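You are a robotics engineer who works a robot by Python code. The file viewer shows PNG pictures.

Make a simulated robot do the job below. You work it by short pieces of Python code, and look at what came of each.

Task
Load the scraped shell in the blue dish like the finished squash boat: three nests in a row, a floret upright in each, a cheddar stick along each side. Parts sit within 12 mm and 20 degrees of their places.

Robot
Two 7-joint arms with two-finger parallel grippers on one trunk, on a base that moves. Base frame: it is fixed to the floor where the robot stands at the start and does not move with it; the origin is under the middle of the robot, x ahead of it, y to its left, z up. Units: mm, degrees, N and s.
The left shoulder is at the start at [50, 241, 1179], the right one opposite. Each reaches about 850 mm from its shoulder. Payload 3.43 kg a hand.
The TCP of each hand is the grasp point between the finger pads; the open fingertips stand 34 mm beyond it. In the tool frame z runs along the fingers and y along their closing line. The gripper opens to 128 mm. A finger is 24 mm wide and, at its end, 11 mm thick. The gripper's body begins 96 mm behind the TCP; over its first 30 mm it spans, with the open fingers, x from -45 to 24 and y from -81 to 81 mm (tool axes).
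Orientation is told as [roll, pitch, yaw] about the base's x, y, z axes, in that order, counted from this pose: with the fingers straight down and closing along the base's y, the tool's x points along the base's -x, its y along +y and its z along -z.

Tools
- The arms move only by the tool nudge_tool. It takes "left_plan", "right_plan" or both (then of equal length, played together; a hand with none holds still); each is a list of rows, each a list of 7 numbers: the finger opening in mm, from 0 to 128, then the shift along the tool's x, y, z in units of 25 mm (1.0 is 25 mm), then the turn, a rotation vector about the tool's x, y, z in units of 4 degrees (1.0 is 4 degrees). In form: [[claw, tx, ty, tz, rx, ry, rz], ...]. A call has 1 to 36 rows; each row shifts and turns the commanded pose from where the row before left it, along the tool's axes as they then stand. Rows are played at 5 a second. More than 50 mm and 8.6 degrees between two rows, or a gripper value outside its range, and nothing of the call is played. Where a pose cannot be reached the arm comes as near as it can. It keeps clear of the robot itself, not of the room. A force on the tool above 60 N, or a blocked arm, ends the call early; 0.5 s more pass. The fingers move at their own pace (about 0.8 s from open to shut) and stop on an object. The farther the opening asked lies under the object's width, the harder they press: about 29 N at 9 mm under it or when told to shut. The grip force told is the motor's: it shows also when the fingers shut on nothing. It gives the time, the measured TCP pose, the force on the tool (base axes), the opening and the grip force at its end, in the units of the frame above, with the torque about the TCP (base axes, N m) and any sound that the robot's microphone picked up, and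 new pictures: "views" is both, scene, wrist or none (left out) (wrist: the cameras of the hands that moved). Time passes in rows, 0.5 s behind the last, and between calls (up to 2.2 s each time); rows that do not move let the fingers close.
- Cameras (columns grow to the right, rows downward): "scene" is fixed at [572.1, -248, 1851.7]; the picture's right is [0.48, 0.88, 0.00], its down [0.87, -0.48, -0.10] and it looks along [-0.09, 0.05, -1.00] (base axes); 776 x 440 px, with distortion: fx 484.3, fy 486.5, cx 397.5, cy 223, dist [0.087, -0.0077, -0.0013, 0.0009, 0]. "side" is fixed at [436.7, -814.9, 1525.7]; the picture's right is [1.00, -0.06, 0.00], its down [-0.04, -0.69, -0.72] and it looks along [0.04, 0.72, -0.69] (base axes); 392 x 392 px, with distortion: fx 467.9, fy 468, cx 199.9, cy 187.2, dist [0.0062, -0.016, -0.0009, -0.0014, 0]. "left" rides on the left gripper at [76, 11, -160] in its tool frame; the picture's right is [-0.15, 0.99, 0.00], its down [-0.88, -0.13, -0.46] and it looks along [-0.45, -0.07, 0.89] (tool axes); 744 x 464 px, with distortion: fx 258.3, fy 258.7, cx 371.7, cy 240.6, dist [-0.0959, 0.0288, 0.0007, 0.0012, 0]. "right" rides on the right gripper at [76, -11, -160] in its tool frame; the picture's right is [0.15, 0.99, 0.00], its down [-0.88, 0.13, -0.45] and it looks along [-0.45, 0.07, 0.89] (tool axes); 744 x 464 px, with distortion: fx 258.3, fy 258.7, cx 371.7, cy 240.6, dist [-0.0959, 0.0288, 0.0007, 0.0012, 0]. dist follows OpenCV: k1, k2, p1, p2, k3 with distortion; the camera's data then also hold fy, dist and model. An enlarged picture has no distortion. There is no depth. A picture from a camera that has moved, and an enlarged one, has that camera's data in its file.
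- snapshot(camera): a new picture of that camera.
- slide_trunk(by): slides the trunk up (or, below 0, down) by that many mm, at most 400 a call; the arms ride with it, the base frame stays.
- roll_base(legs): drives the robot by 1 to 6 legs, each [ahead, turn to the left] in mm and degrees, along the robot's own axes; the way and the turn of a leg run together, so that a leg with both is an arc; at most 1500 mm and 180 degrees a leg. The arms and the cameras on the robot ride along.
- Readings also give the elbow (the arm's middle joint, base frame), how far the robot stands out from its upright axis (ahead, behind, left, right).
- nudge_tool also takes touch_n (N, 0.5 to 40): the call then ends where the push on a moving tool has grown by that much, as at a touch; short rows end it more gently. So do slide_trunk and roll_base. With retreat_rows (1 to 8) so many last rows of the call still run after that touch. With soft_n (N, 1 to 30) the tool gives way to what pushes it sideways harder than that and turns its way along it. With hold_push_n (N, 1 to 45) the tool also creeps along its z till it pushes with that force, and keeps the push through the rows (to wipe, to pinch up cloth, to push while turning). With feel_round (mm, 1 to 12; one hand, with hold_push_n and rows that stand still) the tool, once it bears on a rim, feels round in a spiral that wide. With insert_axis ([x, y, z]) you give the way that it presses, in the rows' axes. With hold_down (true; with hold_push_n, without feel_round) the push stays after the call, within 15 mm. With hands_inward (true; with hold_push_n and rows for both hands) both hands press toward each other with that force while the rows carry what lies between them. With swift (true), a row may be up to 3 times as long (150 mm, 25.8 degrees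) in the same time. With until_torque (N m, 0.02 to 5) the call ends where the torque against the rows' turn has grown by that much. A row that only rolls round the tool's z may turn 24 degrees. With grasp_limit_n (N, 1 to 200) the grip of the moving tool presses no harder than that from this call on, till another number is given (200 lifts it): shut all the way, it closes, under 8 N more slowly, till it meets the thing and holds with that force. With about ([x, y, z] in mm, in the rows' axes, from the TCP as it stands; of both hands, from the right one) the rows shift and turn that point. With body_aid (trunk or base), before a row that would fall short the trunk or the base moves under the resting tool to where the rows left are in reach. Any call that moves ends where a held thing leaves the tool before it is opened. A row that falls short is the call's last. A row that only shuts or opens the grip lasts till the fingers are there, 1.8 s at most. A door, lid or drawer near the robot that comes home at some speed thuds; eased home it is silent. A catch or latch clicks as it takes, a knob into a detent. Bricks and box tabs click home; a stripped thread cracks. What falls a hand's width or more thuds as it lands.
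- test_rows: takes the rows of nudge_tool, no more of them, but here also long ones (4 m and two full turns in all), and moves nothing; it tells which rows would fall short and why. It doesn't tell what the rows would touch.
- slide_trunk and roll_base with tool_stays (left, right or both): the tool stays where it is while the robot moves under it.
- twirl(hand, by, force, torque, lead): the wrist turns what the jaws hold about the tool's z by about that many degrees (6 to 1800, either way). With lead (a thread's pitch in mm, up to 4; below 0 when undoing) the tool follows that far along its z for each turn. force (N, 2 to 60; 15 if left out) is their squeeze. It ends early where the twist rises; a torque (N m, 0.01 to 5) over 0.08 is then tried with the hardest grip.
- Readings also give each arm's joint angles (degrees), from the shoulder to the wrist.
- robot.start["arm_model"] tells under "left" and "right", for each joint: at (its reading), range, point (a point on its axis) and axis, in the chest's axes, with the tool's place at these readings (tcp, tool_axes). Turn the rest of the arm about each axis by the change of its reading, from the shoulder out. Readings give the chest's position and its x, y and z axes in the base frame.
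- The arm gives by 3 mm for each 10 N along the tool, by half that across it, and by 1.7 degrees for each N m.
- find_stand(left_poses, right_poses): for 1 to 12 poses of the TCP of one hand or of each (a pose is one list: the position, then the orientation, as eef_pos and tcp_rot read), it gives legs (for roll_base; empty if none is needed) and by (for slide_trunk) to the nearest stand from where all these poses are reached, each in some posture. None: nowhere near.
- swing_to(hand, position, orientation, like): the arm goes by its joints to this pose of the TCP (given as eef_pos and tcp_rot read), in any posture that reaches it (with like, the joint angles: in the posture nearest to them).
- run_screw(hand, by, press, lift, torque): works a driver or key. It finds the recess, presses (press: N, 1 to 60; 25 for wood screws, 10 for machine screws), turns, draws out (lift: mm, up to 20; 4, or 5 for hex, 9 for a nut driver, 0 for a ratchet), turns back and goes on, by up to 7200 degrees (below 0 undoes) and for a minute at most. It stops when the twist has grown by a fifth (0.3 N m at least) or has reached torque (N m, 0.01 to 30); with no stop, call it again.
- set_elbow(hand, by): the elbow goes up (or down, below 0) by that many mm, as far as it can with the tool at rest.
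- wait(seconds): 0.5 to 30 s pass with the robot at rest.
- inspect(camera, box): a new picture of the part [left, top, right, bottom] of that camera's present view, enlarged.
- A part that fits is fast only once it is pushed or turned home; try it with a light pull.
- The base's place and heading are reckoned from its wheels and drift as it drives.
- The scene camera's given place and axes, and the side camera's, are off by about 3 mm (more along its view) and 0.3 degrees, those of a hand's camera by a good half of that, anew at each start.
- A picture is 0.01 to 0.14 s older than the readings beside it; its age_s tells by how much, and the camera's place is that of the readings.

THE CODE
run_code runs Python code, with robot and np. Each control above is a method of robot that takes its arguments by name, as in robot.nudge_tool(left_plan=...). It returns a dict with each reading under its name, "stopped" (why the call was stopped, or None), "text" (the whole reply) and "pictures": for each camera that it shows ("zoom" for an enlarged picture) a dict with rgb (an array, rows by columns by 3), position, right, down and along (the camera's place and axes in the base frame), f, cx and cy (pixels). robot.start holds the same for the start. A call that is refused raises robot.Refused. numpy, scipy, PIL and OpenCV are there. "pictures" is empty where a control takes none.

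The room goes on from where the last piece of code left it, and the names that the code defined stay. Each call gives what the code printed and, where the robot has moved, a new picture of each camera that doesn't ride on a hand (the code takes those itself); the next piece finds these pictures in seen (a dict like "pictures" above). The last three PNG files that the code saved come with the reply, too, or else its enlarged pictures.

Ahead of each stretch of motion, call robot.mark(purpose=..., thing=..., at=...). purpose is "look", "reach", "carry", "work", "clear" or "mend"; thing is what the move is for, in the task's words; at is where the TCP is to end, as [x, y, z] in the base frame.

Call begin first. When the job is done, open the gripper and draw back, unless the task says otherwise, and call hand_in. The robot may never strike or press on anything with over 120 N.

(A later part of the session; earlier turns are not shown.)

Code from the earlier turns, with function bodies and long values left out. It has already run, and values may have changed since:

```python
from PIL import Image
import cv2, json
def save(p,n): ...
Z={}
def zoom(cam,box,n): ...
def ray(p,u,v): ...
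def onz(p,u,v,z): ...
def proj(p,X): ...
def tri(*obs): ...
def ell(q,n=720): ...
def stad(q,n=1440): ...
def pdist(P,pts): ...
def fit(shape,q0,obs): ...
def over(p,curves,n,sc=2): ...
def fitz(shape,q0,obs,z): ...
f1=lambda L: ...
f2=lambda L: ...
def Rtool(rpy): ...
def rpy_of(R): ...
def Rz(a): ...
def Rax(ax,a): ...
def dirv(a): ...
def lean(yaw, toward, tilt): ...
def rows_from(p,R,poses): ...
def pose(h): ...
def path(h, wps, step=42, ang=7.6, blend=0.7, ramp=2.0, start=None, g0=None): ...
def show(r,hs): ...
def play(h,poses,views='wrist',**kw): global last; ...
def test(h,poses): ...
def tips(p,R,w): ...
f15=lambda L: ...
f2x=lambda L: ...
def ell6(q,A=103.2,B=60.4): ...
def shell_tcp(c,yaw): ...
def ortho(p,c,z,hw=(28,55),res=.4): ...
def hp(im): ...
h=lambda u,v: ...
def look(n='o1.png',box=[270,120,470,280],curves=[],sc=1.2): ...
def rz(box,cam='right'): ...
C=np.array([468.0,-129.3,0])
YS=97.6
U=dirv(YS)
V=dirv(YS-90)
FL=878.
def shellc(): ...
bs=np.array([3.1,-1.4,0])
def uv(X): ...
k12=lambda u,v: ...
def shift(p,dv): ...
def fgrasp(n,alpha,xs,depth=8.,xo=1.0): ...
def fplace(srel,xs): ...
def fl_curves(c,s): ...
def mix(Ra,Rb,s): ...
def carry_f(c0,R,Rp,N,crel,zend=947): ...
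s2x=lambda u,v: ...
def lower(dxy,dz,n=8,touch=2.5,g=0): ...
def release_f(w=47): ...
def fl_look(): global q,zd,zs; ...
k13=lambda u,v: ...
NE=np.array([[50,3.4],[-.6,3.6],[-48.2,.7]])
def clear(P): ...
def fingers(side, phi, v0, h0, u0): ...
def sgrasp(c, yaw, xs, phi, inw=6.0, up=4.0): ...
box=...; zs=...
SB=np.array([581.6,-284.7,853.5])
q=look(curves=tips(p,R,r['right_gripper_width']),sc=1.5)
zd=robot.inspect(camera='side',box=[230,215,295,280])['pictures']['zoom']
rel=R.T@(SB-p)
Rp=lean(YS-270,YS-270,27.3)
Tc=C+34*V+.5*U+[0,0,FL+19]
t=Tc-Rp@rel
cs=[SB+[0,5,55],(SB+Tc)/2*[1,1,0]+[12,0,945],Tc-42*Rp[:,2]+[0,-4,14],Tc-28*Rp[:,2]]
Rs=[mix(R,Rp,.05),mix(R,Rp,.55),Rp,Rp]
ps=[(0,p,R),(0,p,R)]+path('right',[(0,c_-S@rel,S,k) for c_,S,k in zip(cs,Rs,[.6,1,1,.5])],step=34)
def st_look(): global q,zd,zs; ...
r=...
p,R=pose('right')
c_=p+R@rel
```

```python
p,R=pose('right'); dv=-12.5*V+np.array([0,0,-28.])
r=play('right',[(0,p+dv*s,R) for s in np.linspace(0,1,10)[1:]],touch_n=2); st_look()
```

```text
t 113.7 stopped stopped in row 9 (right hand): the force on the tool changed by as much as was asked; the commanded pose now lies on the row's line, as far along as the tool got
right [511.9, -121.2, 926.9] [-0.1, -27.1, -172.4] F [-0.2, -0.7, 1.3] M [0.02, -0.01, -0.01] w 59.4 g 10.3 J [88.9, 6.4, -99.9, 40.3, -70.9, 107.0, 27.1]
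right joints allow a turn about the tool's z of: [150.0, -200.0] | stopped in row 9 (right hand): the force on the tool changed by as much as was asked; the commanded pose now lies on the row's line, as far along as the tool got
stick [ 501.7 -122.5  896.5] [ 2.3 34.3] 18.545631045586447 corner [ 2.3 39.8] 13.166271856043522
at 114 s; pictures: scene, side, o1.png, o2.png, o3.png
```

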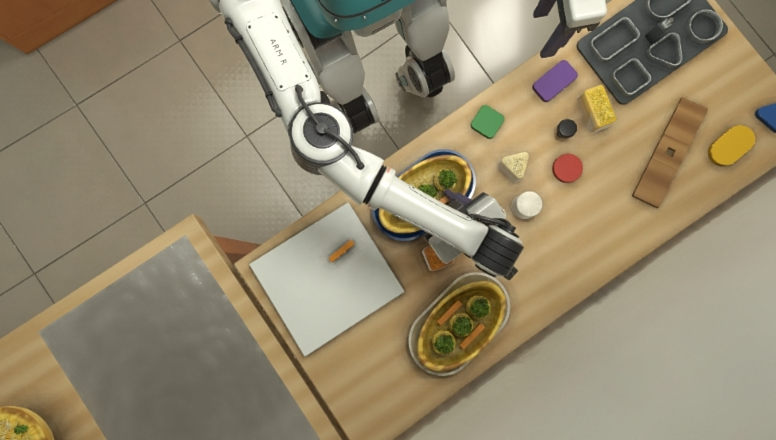

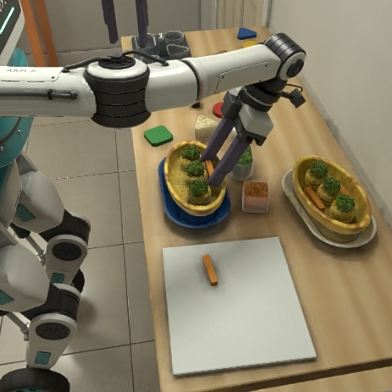

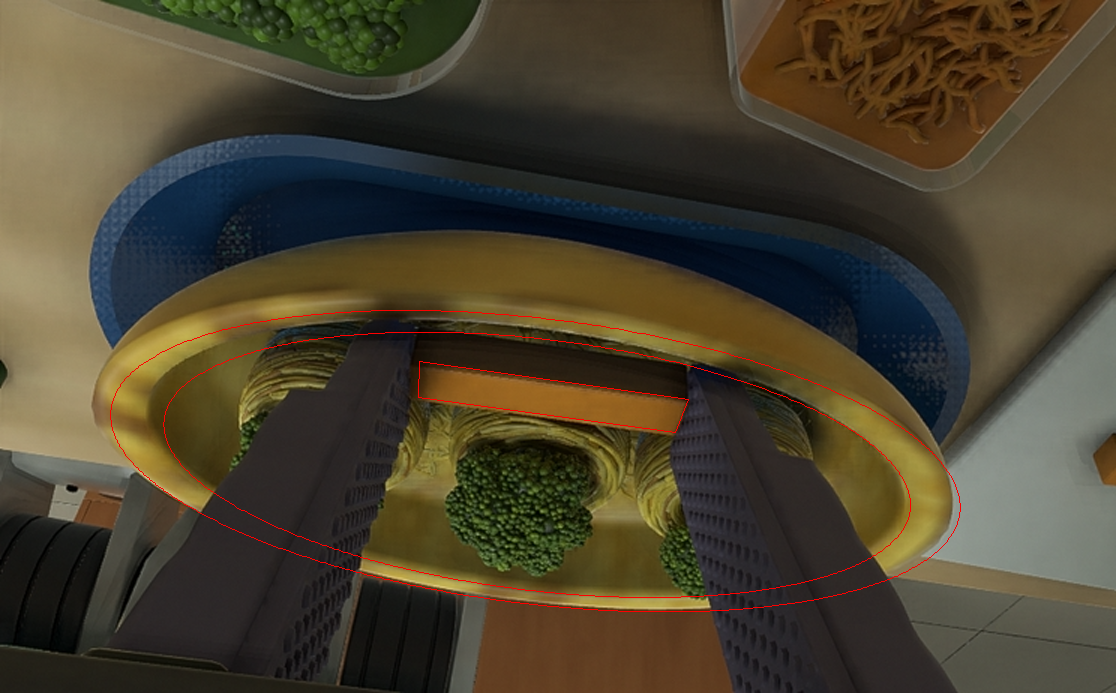

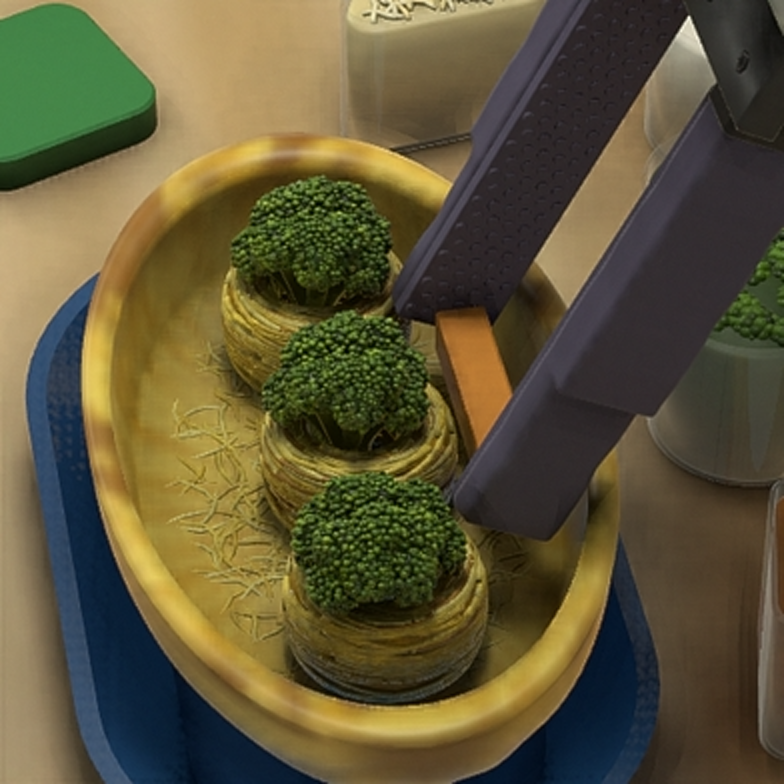

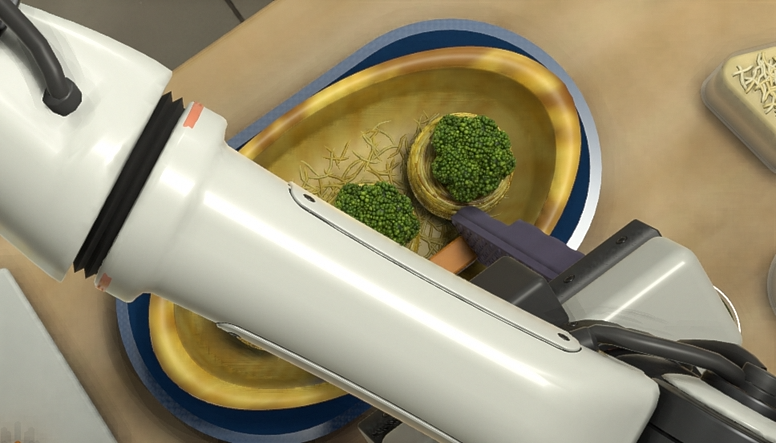

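```python
def release_s():
    p,R=pose('right'); p2=p-36*R[:,2]+[0,0,8]
    robot.mark(purpose='clear',thing='cheddar stick',at=list(map(float,p2)))
    ps=[(64.5,p,R),(64.5,p,R)]+path('right',[(64.5,p-14*R[:,2],R,.6),(66,p2,R)],start=(p,R),g0=64.5,step=22,ramp=1.5)
    return play('right',ps,views='none')
release_s()
zd=robot.inspect(camera='side',box=[155,125,245,215])['pictures']['zoom'];over(zd,[],'o2.png',2)
```

```text
t 115.9 stopped None
right [529.2, -118.8, 968.5] [-0.2, -27.0, -172.4] F [0.6, 0.2, 0.2] M [-0.02, -0.03, -0.05] w 65.4 g 0.1 J [92.0, 1.3, -99.4, 29.3, -70.8, 112.4, 21.9]
right joints allow a turn about the tool's z of: [150.0, -190.0]
at 116 s; pictures: scene, side, o2.png
```

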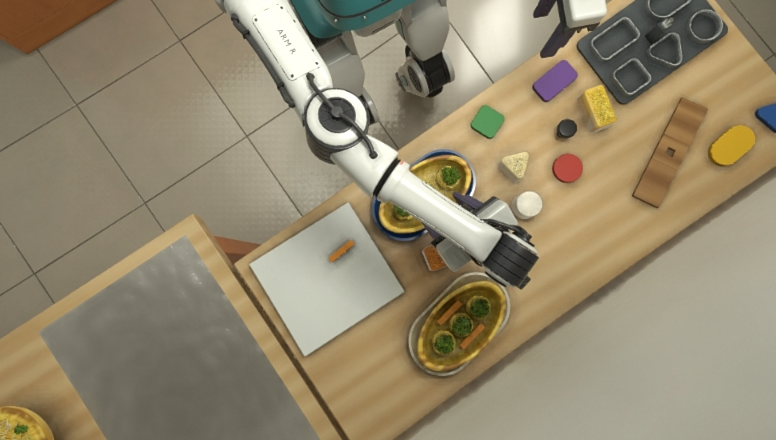

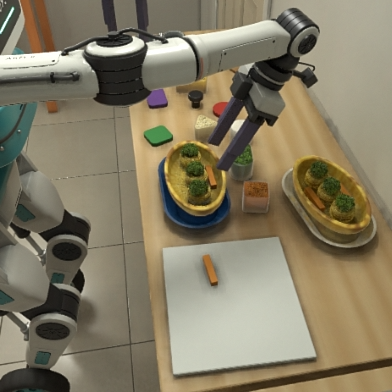

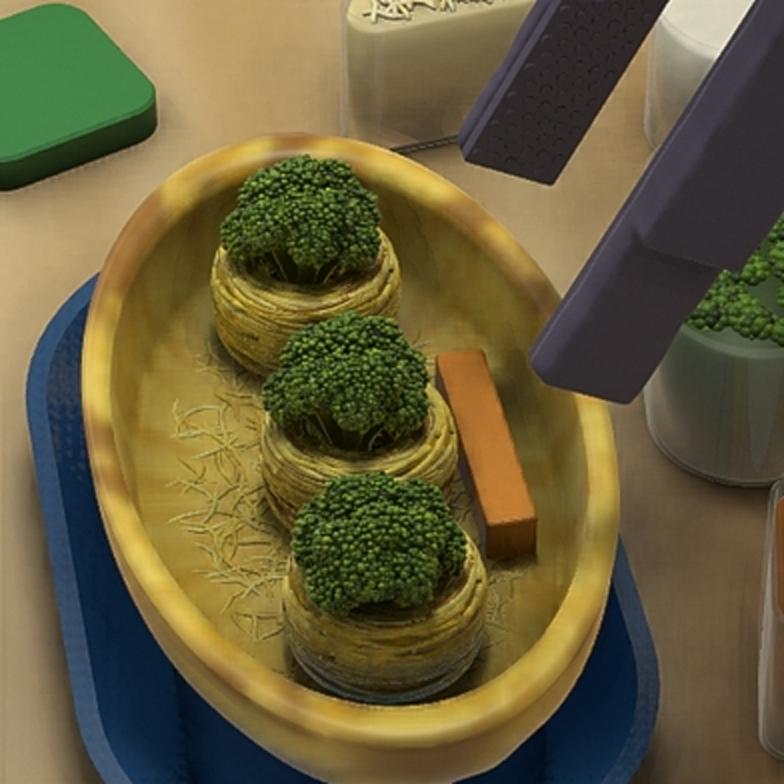

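```python
SA=np.array([484.2,-329.6,853.5]); PH=30
g,Rg,rel=sgrasp(SA,-169.5,-1,PH)
Rp=lean(YS-270,YS-90,PH); t=C-31*V+[0,0,FL+16]-Rp@rel
p,R=pose('right')
ps=path('right',[(70,p+[0,-70,6],mix(R,Rg,.25)),(78,g-30*Rg[:,2]+[4,26,50],mix(R,Rg,.92)),(78,g-30*Rg[:,2],Rg,.6)])
if test('right',ps+[(76,g,Rg),(0,g+[0,0,70],Rg),(0,t+[0,0,50],Rp),(0,t,Rp)]):
    robot.mark(purpose='reach',thing='cheddar stick',at=list(map(float,g)))
    r=play('right',ps); p,R=pose('right'); print(g-30*Rg[:,2])
    q=look(curves=box(SA,100.5)+tips(p,R,r['right_gripper_width']),sc=1.5)
    zs=robot.inspect(camera='scene',box=[380,145,480,240])['pictures']['zoom'];over(zs,[],'o3.png',1.3)
```

```text
16 every row is in reach
t 118.9 stopped None
right [454.4, -338.7, 910.8] [0.2, 29.9, -169.6] F [-0.5, -0.3, -0.2] M [0.01, 0.01, -0.01] w 78.3 g 0.0 J [88.7, 82.1, -102.4, 124.5, -117.6, 54.7, 40.8]
right joints allow a turn about the tool's z of: [130.0, -210.0]
[ 457.1 -334.6  910.9]
at 119 s; pictures: scene, side, o1.png, o3.png
```

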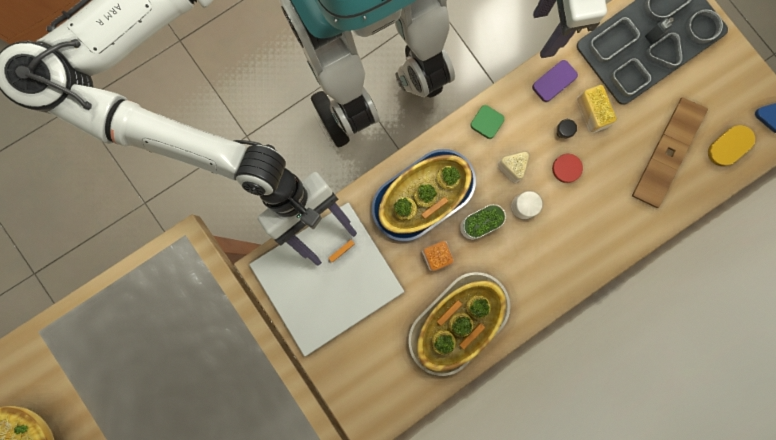

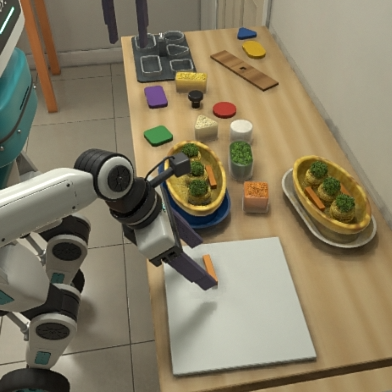

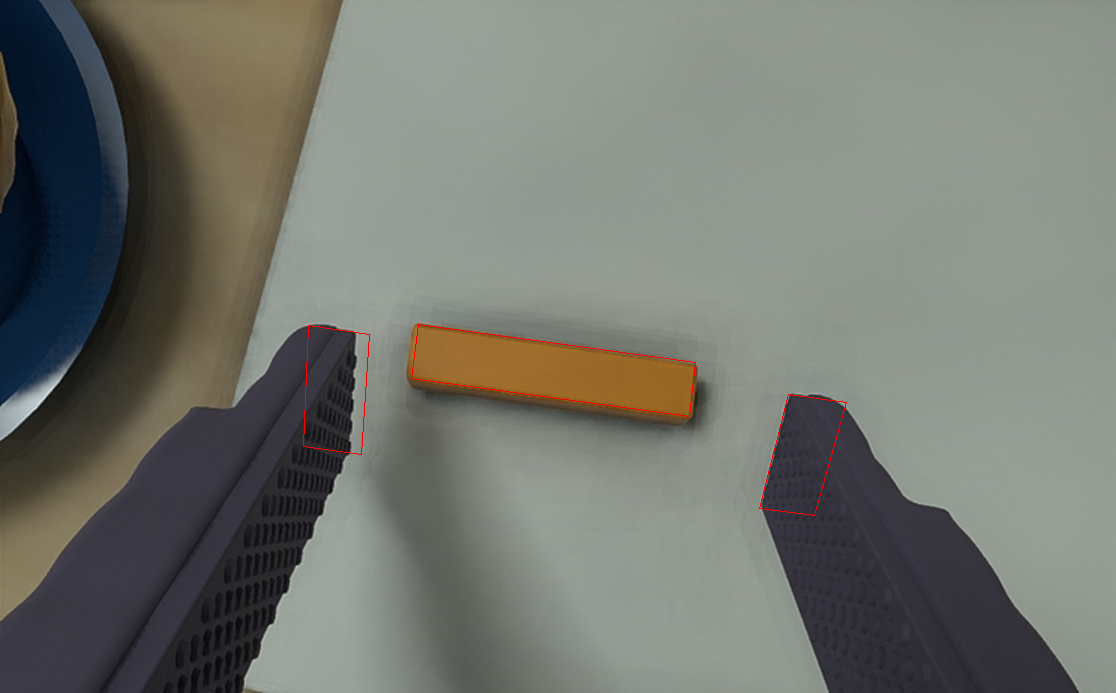

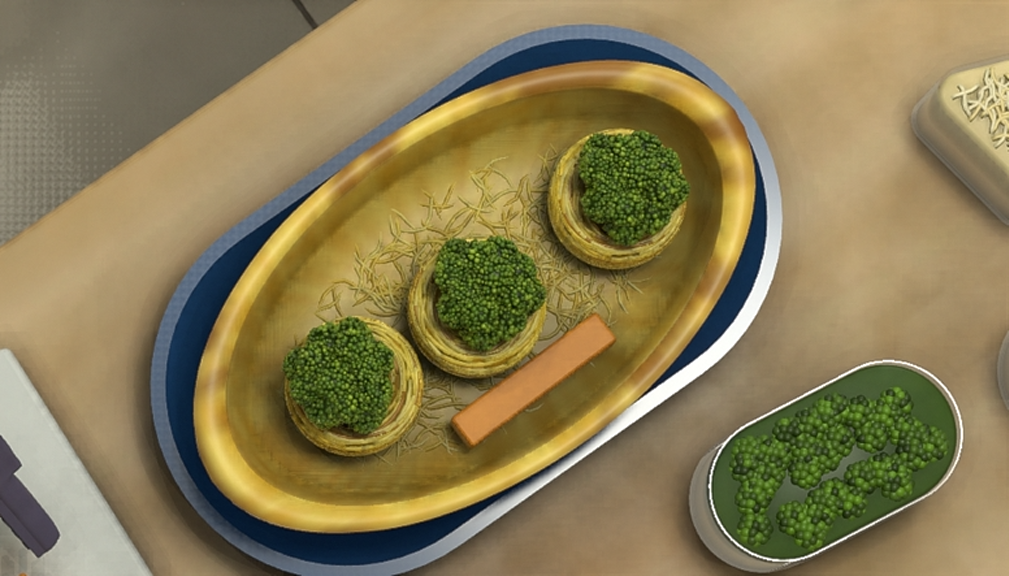

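```python
SA=np.array([484.1,-329.2,853.3]); g,Rg,rel=sgrasp(SA,-169.5,-1,PH)
p,R=pose('right')
ps=[(72,p+(g+[-.8,-1.2,-.5]-p)*s,Rg) for s in np.linspace(0,1,8)[1:]]
r=play('right',ps,touch_n=3,views='none'); p,R=pose('right'); print(g,'rel',R.T@(SA-p),rel,'corner',p+R@[-12,0,34])
```

```text
t 121.1 stopped stopped in row 7 (right hand): the force on the tool changed by as much as was asked; the commanded pose now lies on the row's line, as far along as the tool got
right [471.3, -330.5, 882.8] [-0.1, 30.1, -169.2] F [0.1, -1.3, 0.4] M [0.01, -0.01, -0.01] w 71.5 g 0.2 J [85.2, 77.7, -103.4, 120.2, -120.9, 50.9, 42.9]
right joints allow a turn about the tool's z of: [130.0, -220.0] | stopped in row 7 (right hand): the force on the tool changed by as much as was asked; the commanded pose now lies on the row's line, as far along as the tool got
[ 471.7 -331.5  884.7] rel [-3.7  1.2 31.9] [-4.8  0.  33.5] corner [ 477.8 -329.2  847.4]
at 121 s; pictures: scene, side
```

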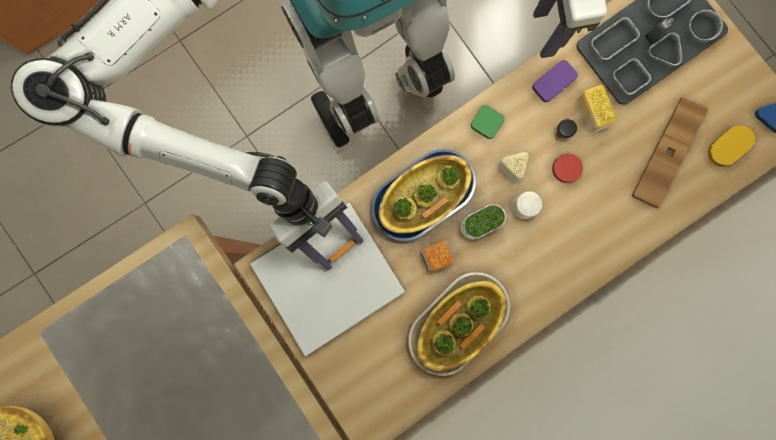

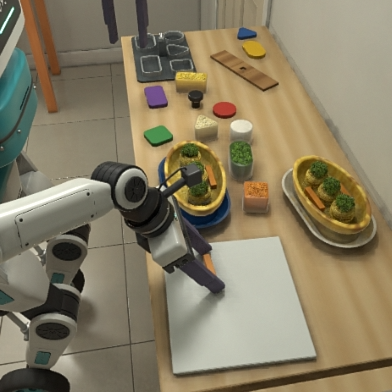

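```python
p,R=pose('right'); p1=p+[0,0,1.2]
r=play('right',[(71,p1,R),(0,p1,R),(0,p1,R)],grasp_limit_n=12,views='none'); p,R=pose('right')
rel=R.T@(SA-p); rel[1]=0; print(rel)
Rp=lean(YS-270,YS-90,30); Tc=C-30.8*V+2.0*U+[0,0,FL+16]; t=Tc-Rp@rel
if r['right_grip_force']>5 and 56<r['right_gripper_width']<62:
    robot.mark(purpose='carry',thing='cheddar stick',at=list(map(float,t)))
    cs=[SA+[-4,8,62],(SA+Tc)/2*[1,1,0]+[-28,0,948],Tc-46*Rp[:,2]+[0,-6,14],Tc-32*Rp[:,2]]
    Rs=[R,mix(R,Rp,.55),Rp,Rp]
    ps=path('right',[(0,c_-S@rel,S,k) for c_,S,k in zip(cs,Rs,[.6,1,1,.5])],step=34)
    if test('right',ps+[(0,t,Rp)]):
        r=play('right',ps); st_look()
```

```text
t 122.6 stopped None
right [471.2, -329.9, 885.8] [-0.1, 30.1, -169.2] F [-0.8, 0.1, -0.2] M [-0.06, -0.01, -0.01] w 59.6 g 9.9 J [85.2, 77.8, -103.3, 120.3, -120.7, 51.1, 42.8]
right joints allow a turn about the tool's z of: [130.0, -220.0]
[-5.2  0.  34.5]
14 every row is in reach
t 125.7 stopped None
right [411.2, -135.1, 955.0] [-0.3, 29.8, -172.6] F [-0.1, -0.1, 0.1] M [0.0, 0.02, -0.01] w 59.6 g 9.5 J [90.6, 46.1, -97.4, 136.9, -124.7, 82.1, 86.9]
right joints allow a turn about the tool's z of: [110.0, -280.0]
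stick [ 423.7 -133.3  922.4] [  1.9 -44.4] 44.43648718648171 corner [  1.9 -50.6] 41.532691487006105
at 126 s; pictures: scene, side, o1.png, o2.png, o3.png
```

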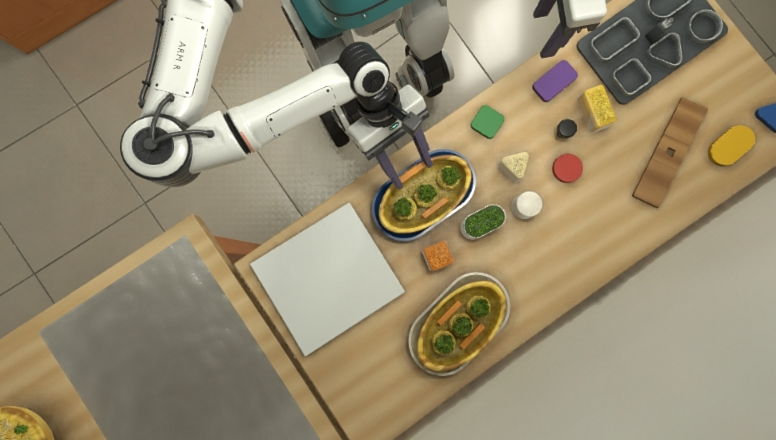

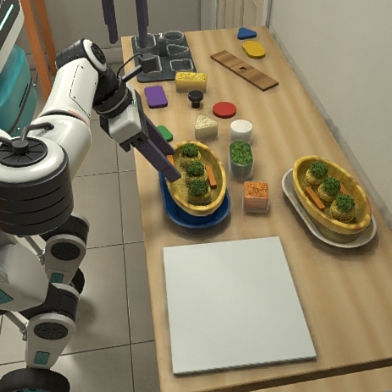

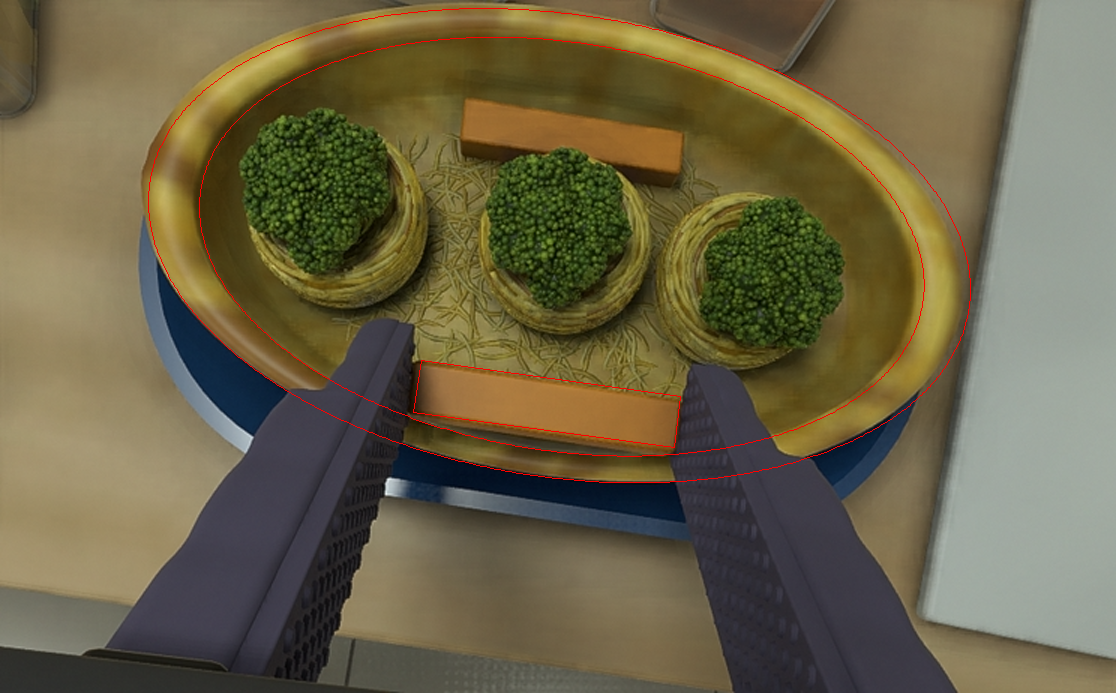

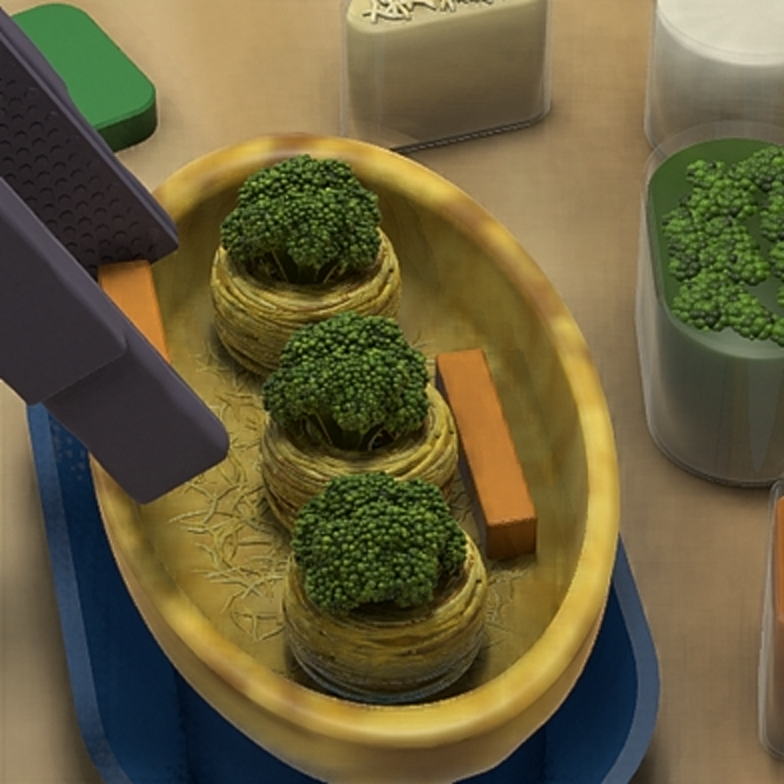

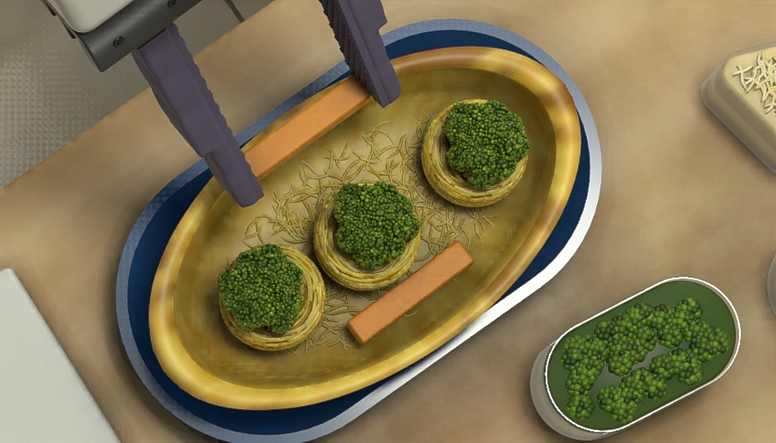

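```python
HA={'L':rz([295,130,355,195]),'M':rz([345,140,405,205]),'R':rz([390,150,450,215])}
p,R=pose('right'); dv=13.3*V+1.2*U+np.array([0,0,-29.5])
r=play('right',[(0,p+dv*s,R) for s in np.linspace(0,1,10)[1:]],touch_n=2); st_look()
```

```text
t 127.9 stopped None
right [423.4, -132.0, 925.8] [-0.3, 29.9, -172.6] F [-0.9, -0.1, 0.0] M [0.01, -0.04, -0.02] w 59.6 g 10.0 J [86.7, 44.7, -99.6, 133.2, -130.0, 79.5, 86.4]
right joints allow a turn about the tool's z of: [130.0, -290.0]
stick [ 436.  -130.2  893.3] [  3.4 -31.9] 15.25858126949754 corner [  3.4 -38. ] 12.344061688152237
at 128 s; pictures: scene, side, o1.png, o2.png, o3.png
```

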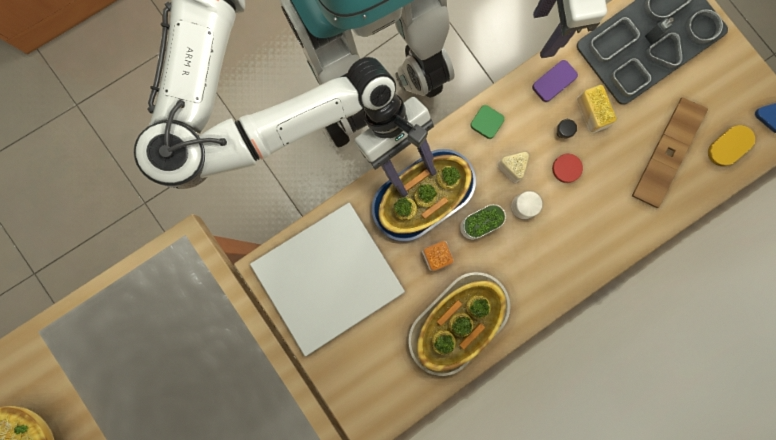

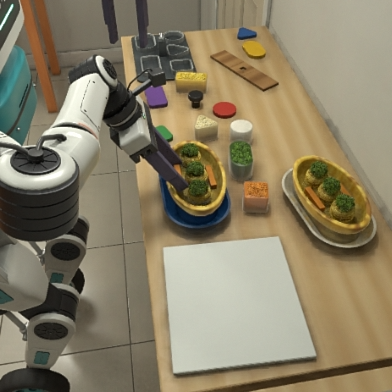

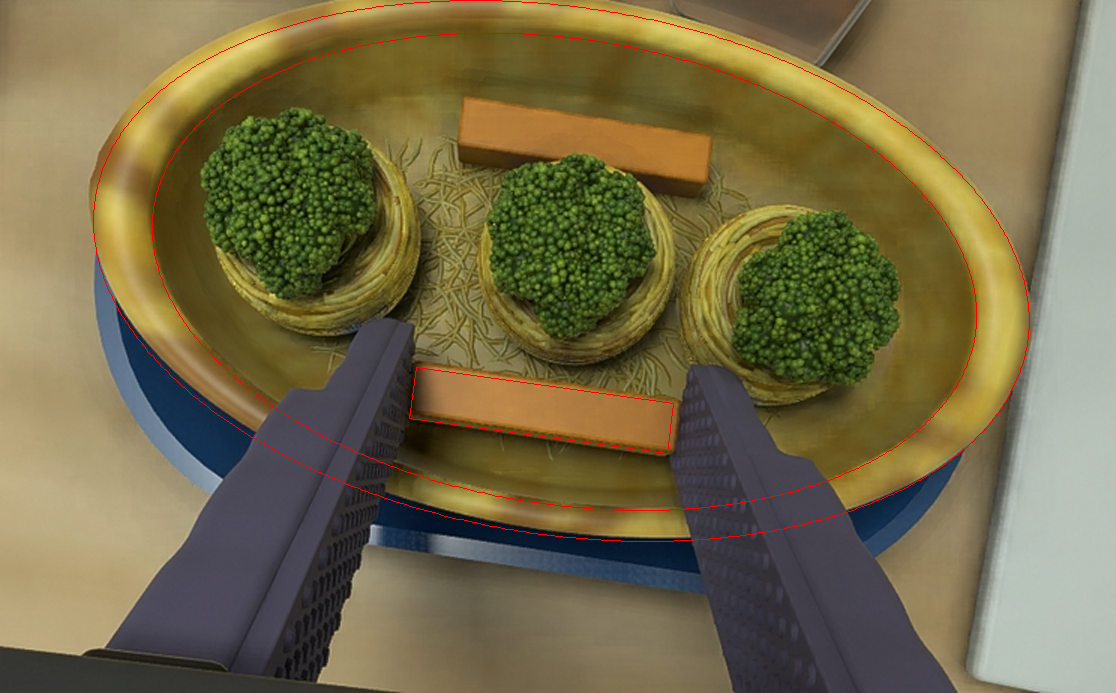

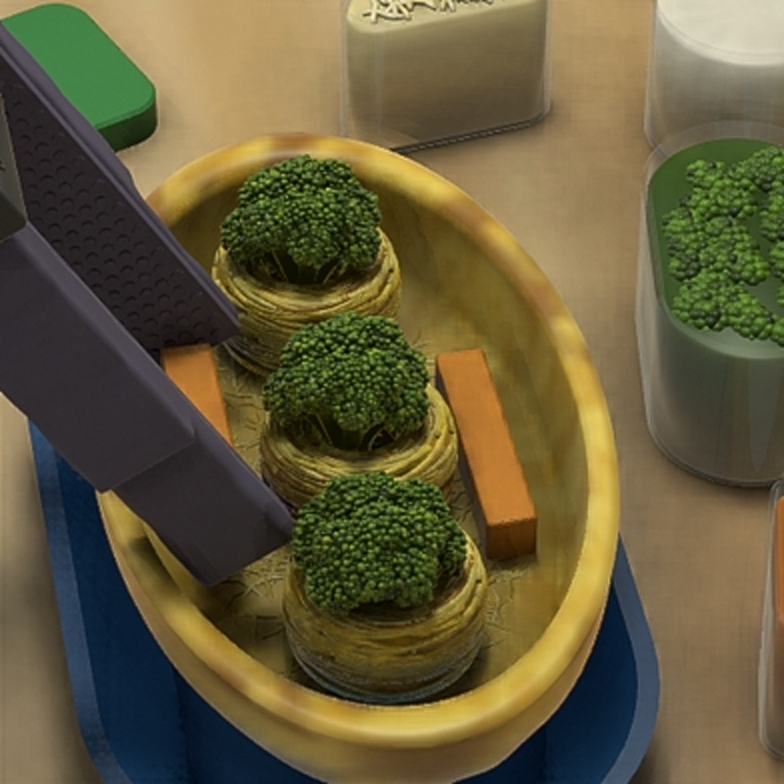

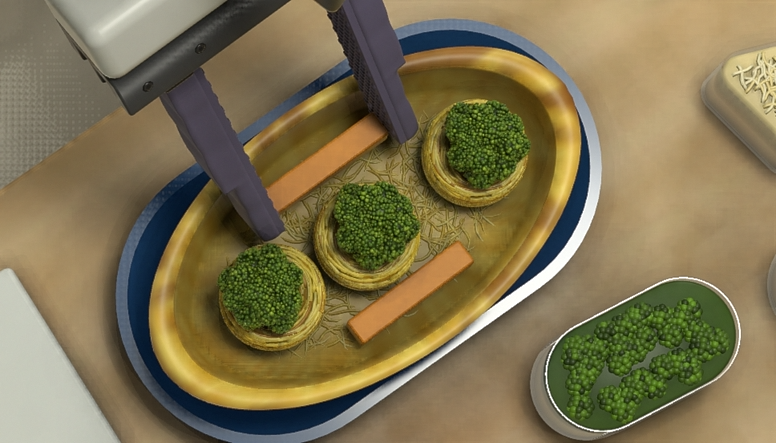

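```python
HB={'L':rz([285,130,355,200]),'M':rz([345,140,412,212]),'R':rz([395,155,462,222])}
release_s()
q=look(box=[270,110,480,280],sc=1.8)
zd=robot.inspect(camera='side',box=[160,135,230,215])['pictures']['zoom'];over(zd,[],'o2.png',2.2)
zs=robot.inspect(camera='scene',box=[385,155,470,229])['pictures']['zoom'];over(zs,[],'o3.png',1.8)
```

```text
t 130.0 stopped None
right [405.0, -134.4, 963.9] [-0.4, 29.9, -172.6] F [-0.2, 0.8, -0.4] M [0.03, 0.0, -0.01] w 64.7 g 0.1 J [90.7, 46.3, -95.2, 138.0, -123.0, 83.8, 86.8]
right joints allow a turn about the tool's z of: [110.0, -290.0]
at 130 s; pictures: scene, side, o1.png, o2.png, o3.png
```

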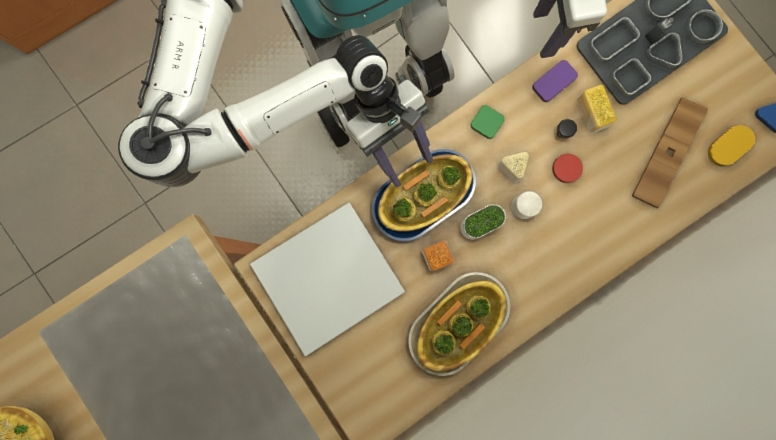

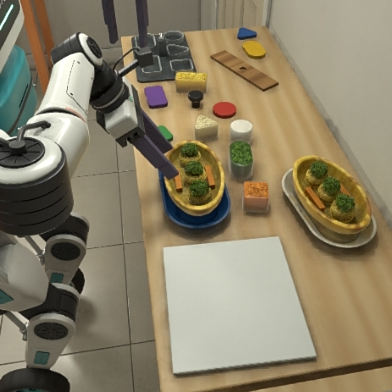

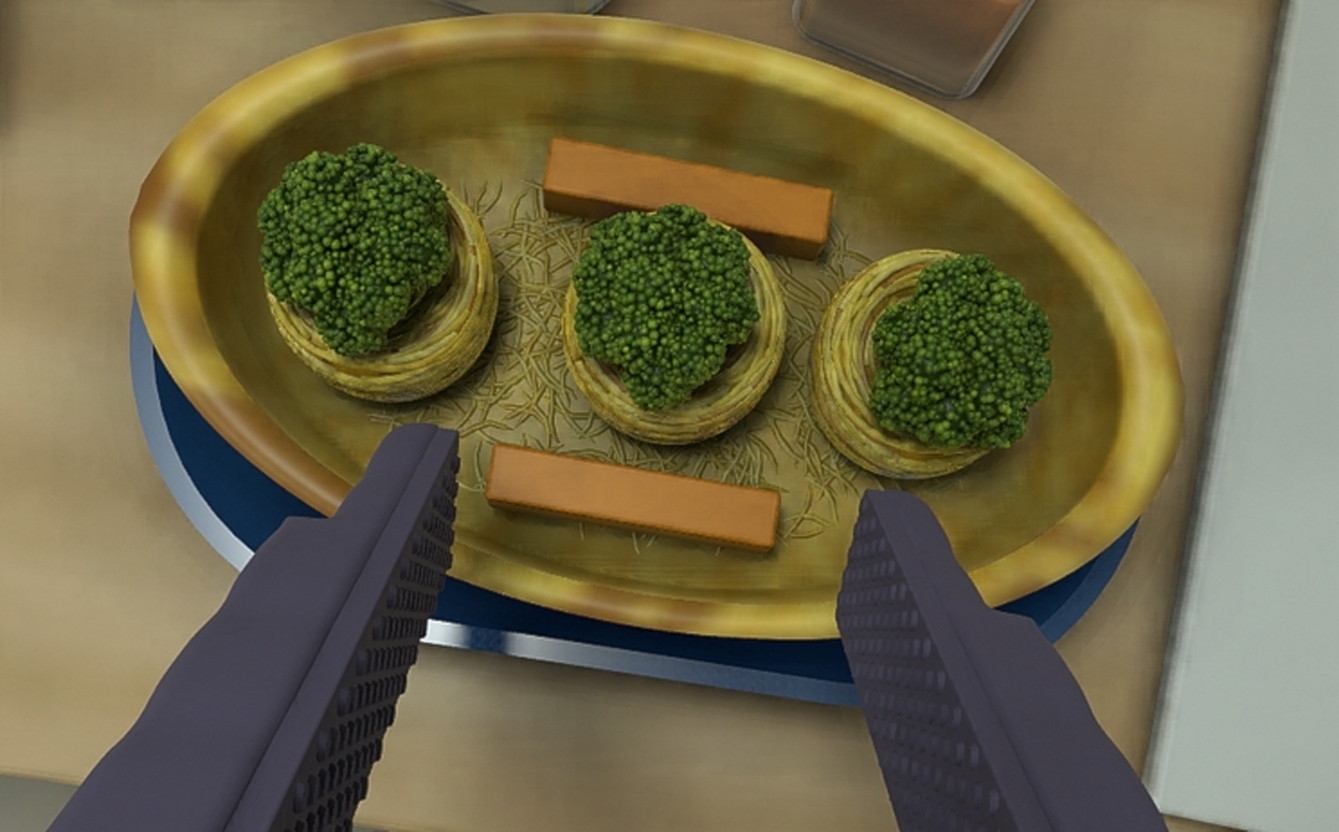

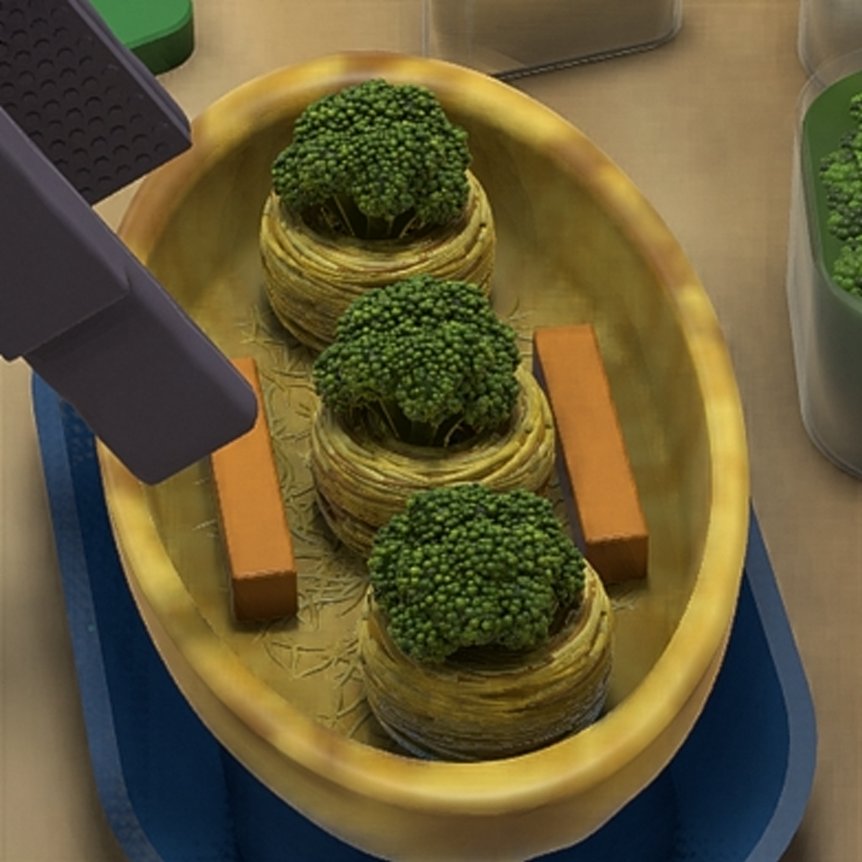

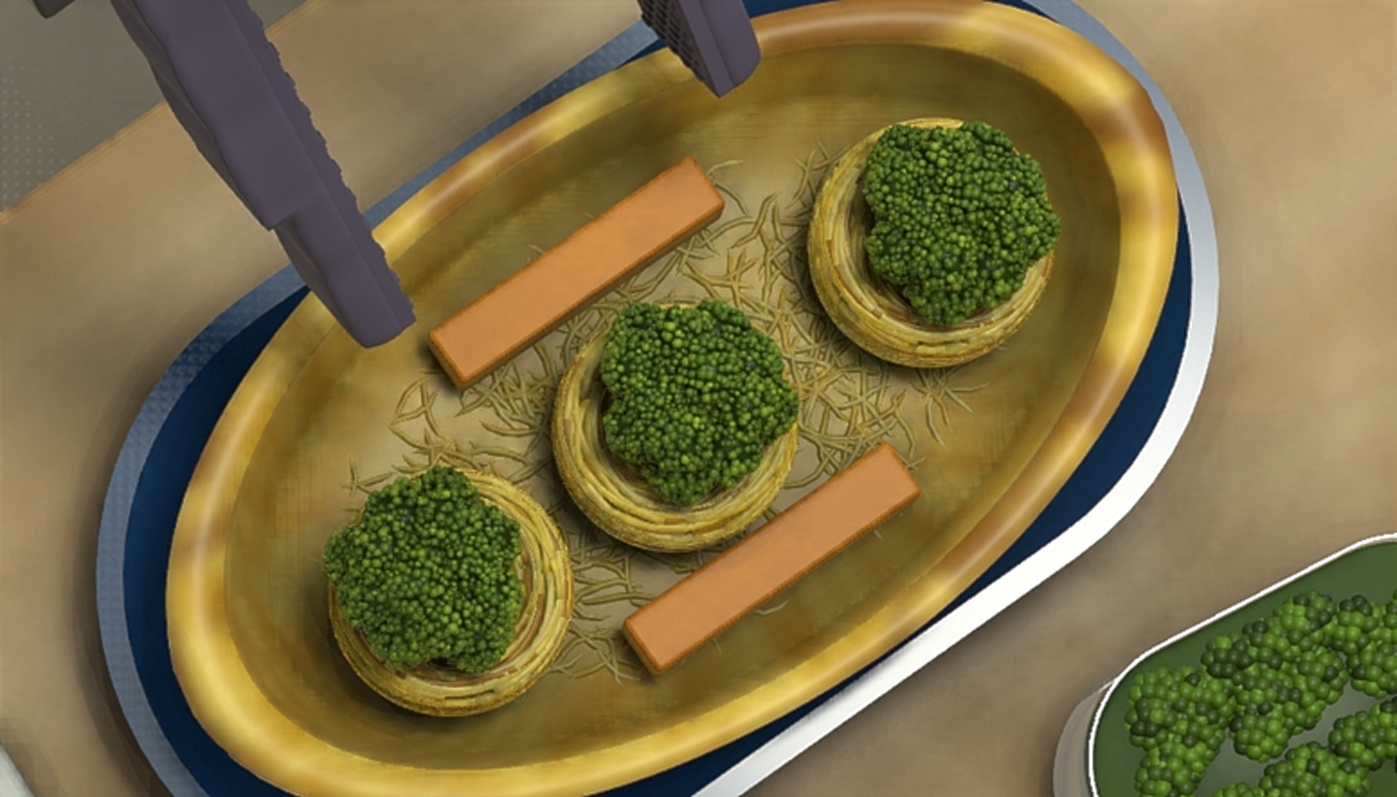

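```python
k18=lambda u,v:((u+.5)/1.8-.5,(v+.5)/1.8-.5)
zsb=shift(zs,bs)
for n,k,z in [('nest L',(932,243),891),('nest M',(676,427),891),('nest R',(452,592),891),('cr L',(958,220),913),('cr M',(697,399),913),('cr R',(427,570),913),
 ('near a',(707,180),890),('near b',(448,360),890),('far a',(904,467),890),('far b',(643,646),890)]: print(n,uv(onz(zsb,*k18(*k),z)))
m2=Z['s_model2']; Nm=[onz(m2,*k,890) for k in [(499,103),(395,209),(290,315)]]; Um=(Nm[0]-Nm[2])/np.linalg.norm(Nm[0]-Nm[2]); Vm=np.array([Um[1],-Um[0],0])
uvm=lambda X:np.round([(X-Nm[1])@Um,(X-Nm[1])@Vm],1)
print('model nests',[uvm(x) for x in Nm],'crowns',[uvm(onz(m2,*k,913)) for k in [(507,110),(399,217),(293,326)]],'sticks',[uvm(onz(m2,*k,889)) for k in [(390,73),(261,202),(524,211),(396,342)]], 'rim centre',uvm(np.r_[fitz(ell,[723,-190,103,60,105],[(Z['s_model'],[(470,89),(520,105),(543,150),(540,205),(505,275),(450,338),(380,384),(325,395),(270,378),(246,335),(245,290),(270,222),(320,160),(400,105)])],902)[0][:2],890]))
HC={'L':rz([300,135,358,195]),'M':rz([348,143,406,205]),'R':rz([392,153,450,213])}
def gray(p):
    g=np.asarray(p['rgb']).astype(np.float32); return np.log(g[...,1]+8)
def sample(p,G,X):
    w=proj(p,X.reshape(-1,3)).astype(np.float32); sh=X.shape[:2]
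    return cv2.remap(G,w[:,0].reshape(sh),w[:,1].reshape(sh),cv2.INTER_LINEAR)
def ncc(A,B,s):
    f=lambda x:cv2.GaussianBlur(x,(0,0),s); A=A-f(A);B=B-f(B); return f(A*B)/np.sqrt(f(A*A)*f(B*B)+1e-8)
res=.2; xs=np.arange(-22,22,res); XX,YY=np.meshgrid(xs,xs,indexing='ij')
def sweep(p1,p2,c,zs_,b1=0,b2=0,s=7):
    G1,G2=gray(p1),gray(p2)
    if b1:G1=cv2.GaussianBlur(G1,(0,0),b1)
    if b2:G2=cv2.GaussianBlur(G2,(0,0),b2)
    S=[]
    for z in zs_:
        X=np.stack([XX+c[0],YY+c[1],np.full(XX.shape,z)],-1); S.append(ncc(sample(p1,G1,X),sample(p2,G2,X),s))
    S=np.array(S); return zs_[S.argmax(0)],S.max(0)
CC={'L':onz(zsb,*k18(958,220),913),'M':onz(zsb,*k18(697,399),913),'R':onz(zsb,*k18(427,570),913)}
import itertools
HM={}; ims=[]
for n in 'LMR':
    c_=CC[n]; zr=np.arange(902,934,.6)
    d1=ray(zsb,*proj(zsb,c_)[0])[1]; d2=ray(HB[n],*proj(HB[n],c_)[0])[1]; e=np.cross(d1,d2); e/=np.linalg.norm(e)
    best=max(((sweep(shift(zsb,e*k),HB[n],c_,zr[::2],0,1.2)[1][np.hypot(XX,YY)<13].mean(),k) for k in np.arange(-3.5,3.6,.35)))
    Hh,Sc=sweep(shift(zsb,e*best[1]),HB[n],c_,zr,0,1.2); print(n,best,'angle',np.degrees(np.arccos(d1@d2)))
    HM[n]=(Hh,Sc); im=cv2.applyColorMap(np.clip((Hh-904)*10,0,255).astype(np.uint8),cv2.COLORMAP_JET)[...,::-1].copy(); im[Sc<.55]=0; ims.append(im)
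Image.fromarray(cv2.resize(np.hstack(ims),None,fx=2,fy=2)).save('o1.png')
```

```text
nest L [59.8  1.7]
nest M [0.8 1.4]
nest R [-50.8   1.8]
cr L [61.7  3.2]
cr M [3.9 1.6]
cr R [-54.   -2.1]
near a [ 33.3 -32.6]
near b [-25.7 -33.7]
far a [30.6 32.3]
far b [-28.2  30.6]
model nests [array([48.1, -0.1]), array([0., 0.]), array([-48. ,  -0.1])] crowns [array([46.9, -0.6]), array([-1.2, -1.2]), array([-49. ,  -0.9])] sticks [array([ 29.8, -31.6]), array([-29.3, -31.9]), array([29.3, 30. ]), array([-29.8,  30.1])] rim centre [ 0.2 -0.6]
L (np.float32(0.5141006), np.float64(8.881784197001252e-16)) angle 22.691522522582975
M (np.float32(0.44996834), np.float64(-0.3499999999999992)) angle 25.3149098969741
R (np.float32(0.3363831), np.float64(-0.6999999999999993)) angle 32.11681998023465
at 130 s; pictures: o1.png
```

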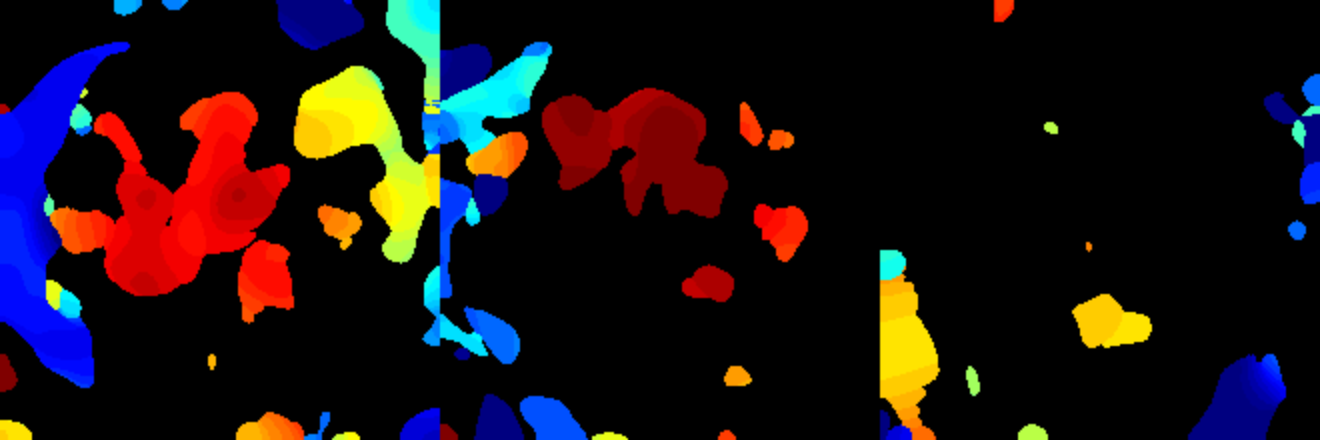

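```python
def facing(p,c,hw=23,res=.1):
    d=np.array(c)-np.array(p['position']); d/=np.linalg.norm(d); ex=np.array([1.,0,0]); ex-=d*(ex@d); ex/=np.linalg.norm(ex); ey=np.cross(-d,ex)
    s=np.arange(-hw,hw,res); A,B=np.meshgrid(s,s); X=np.array(c)+A[...,None]*ex-B[...,None]*ey
    w=proj(p,X.reshape(-1,3)).astype(np.float32)
    return cv2.remap(np.ascontiguousarray(p['rgb']).astype(np.uint8),w[:,0].reshape(A.shape),w[:,1].reshape(A.shape),cv2.INTER_CUBIC)
MC=[onz(m2,*k,913) for k in [(507,110),(399,217),(293,326)]]
row1=[facing(zsb,CC[n]) for n in 'LMR']; row2=[facing(m2,c_) for c_ in MC]; row3=[facing(HB[n],CC[n]) for n in 'LMR']
im=np.vstack([np.hstack(row1),np.hstack(row2),np.hstack(row3)]).astype(float)
Image.fromarray(np.clip(im*1.6,0,255).astype(np.uint8)).save('o1.png')
```

```text
at 130 s; pictures: o1.png
```

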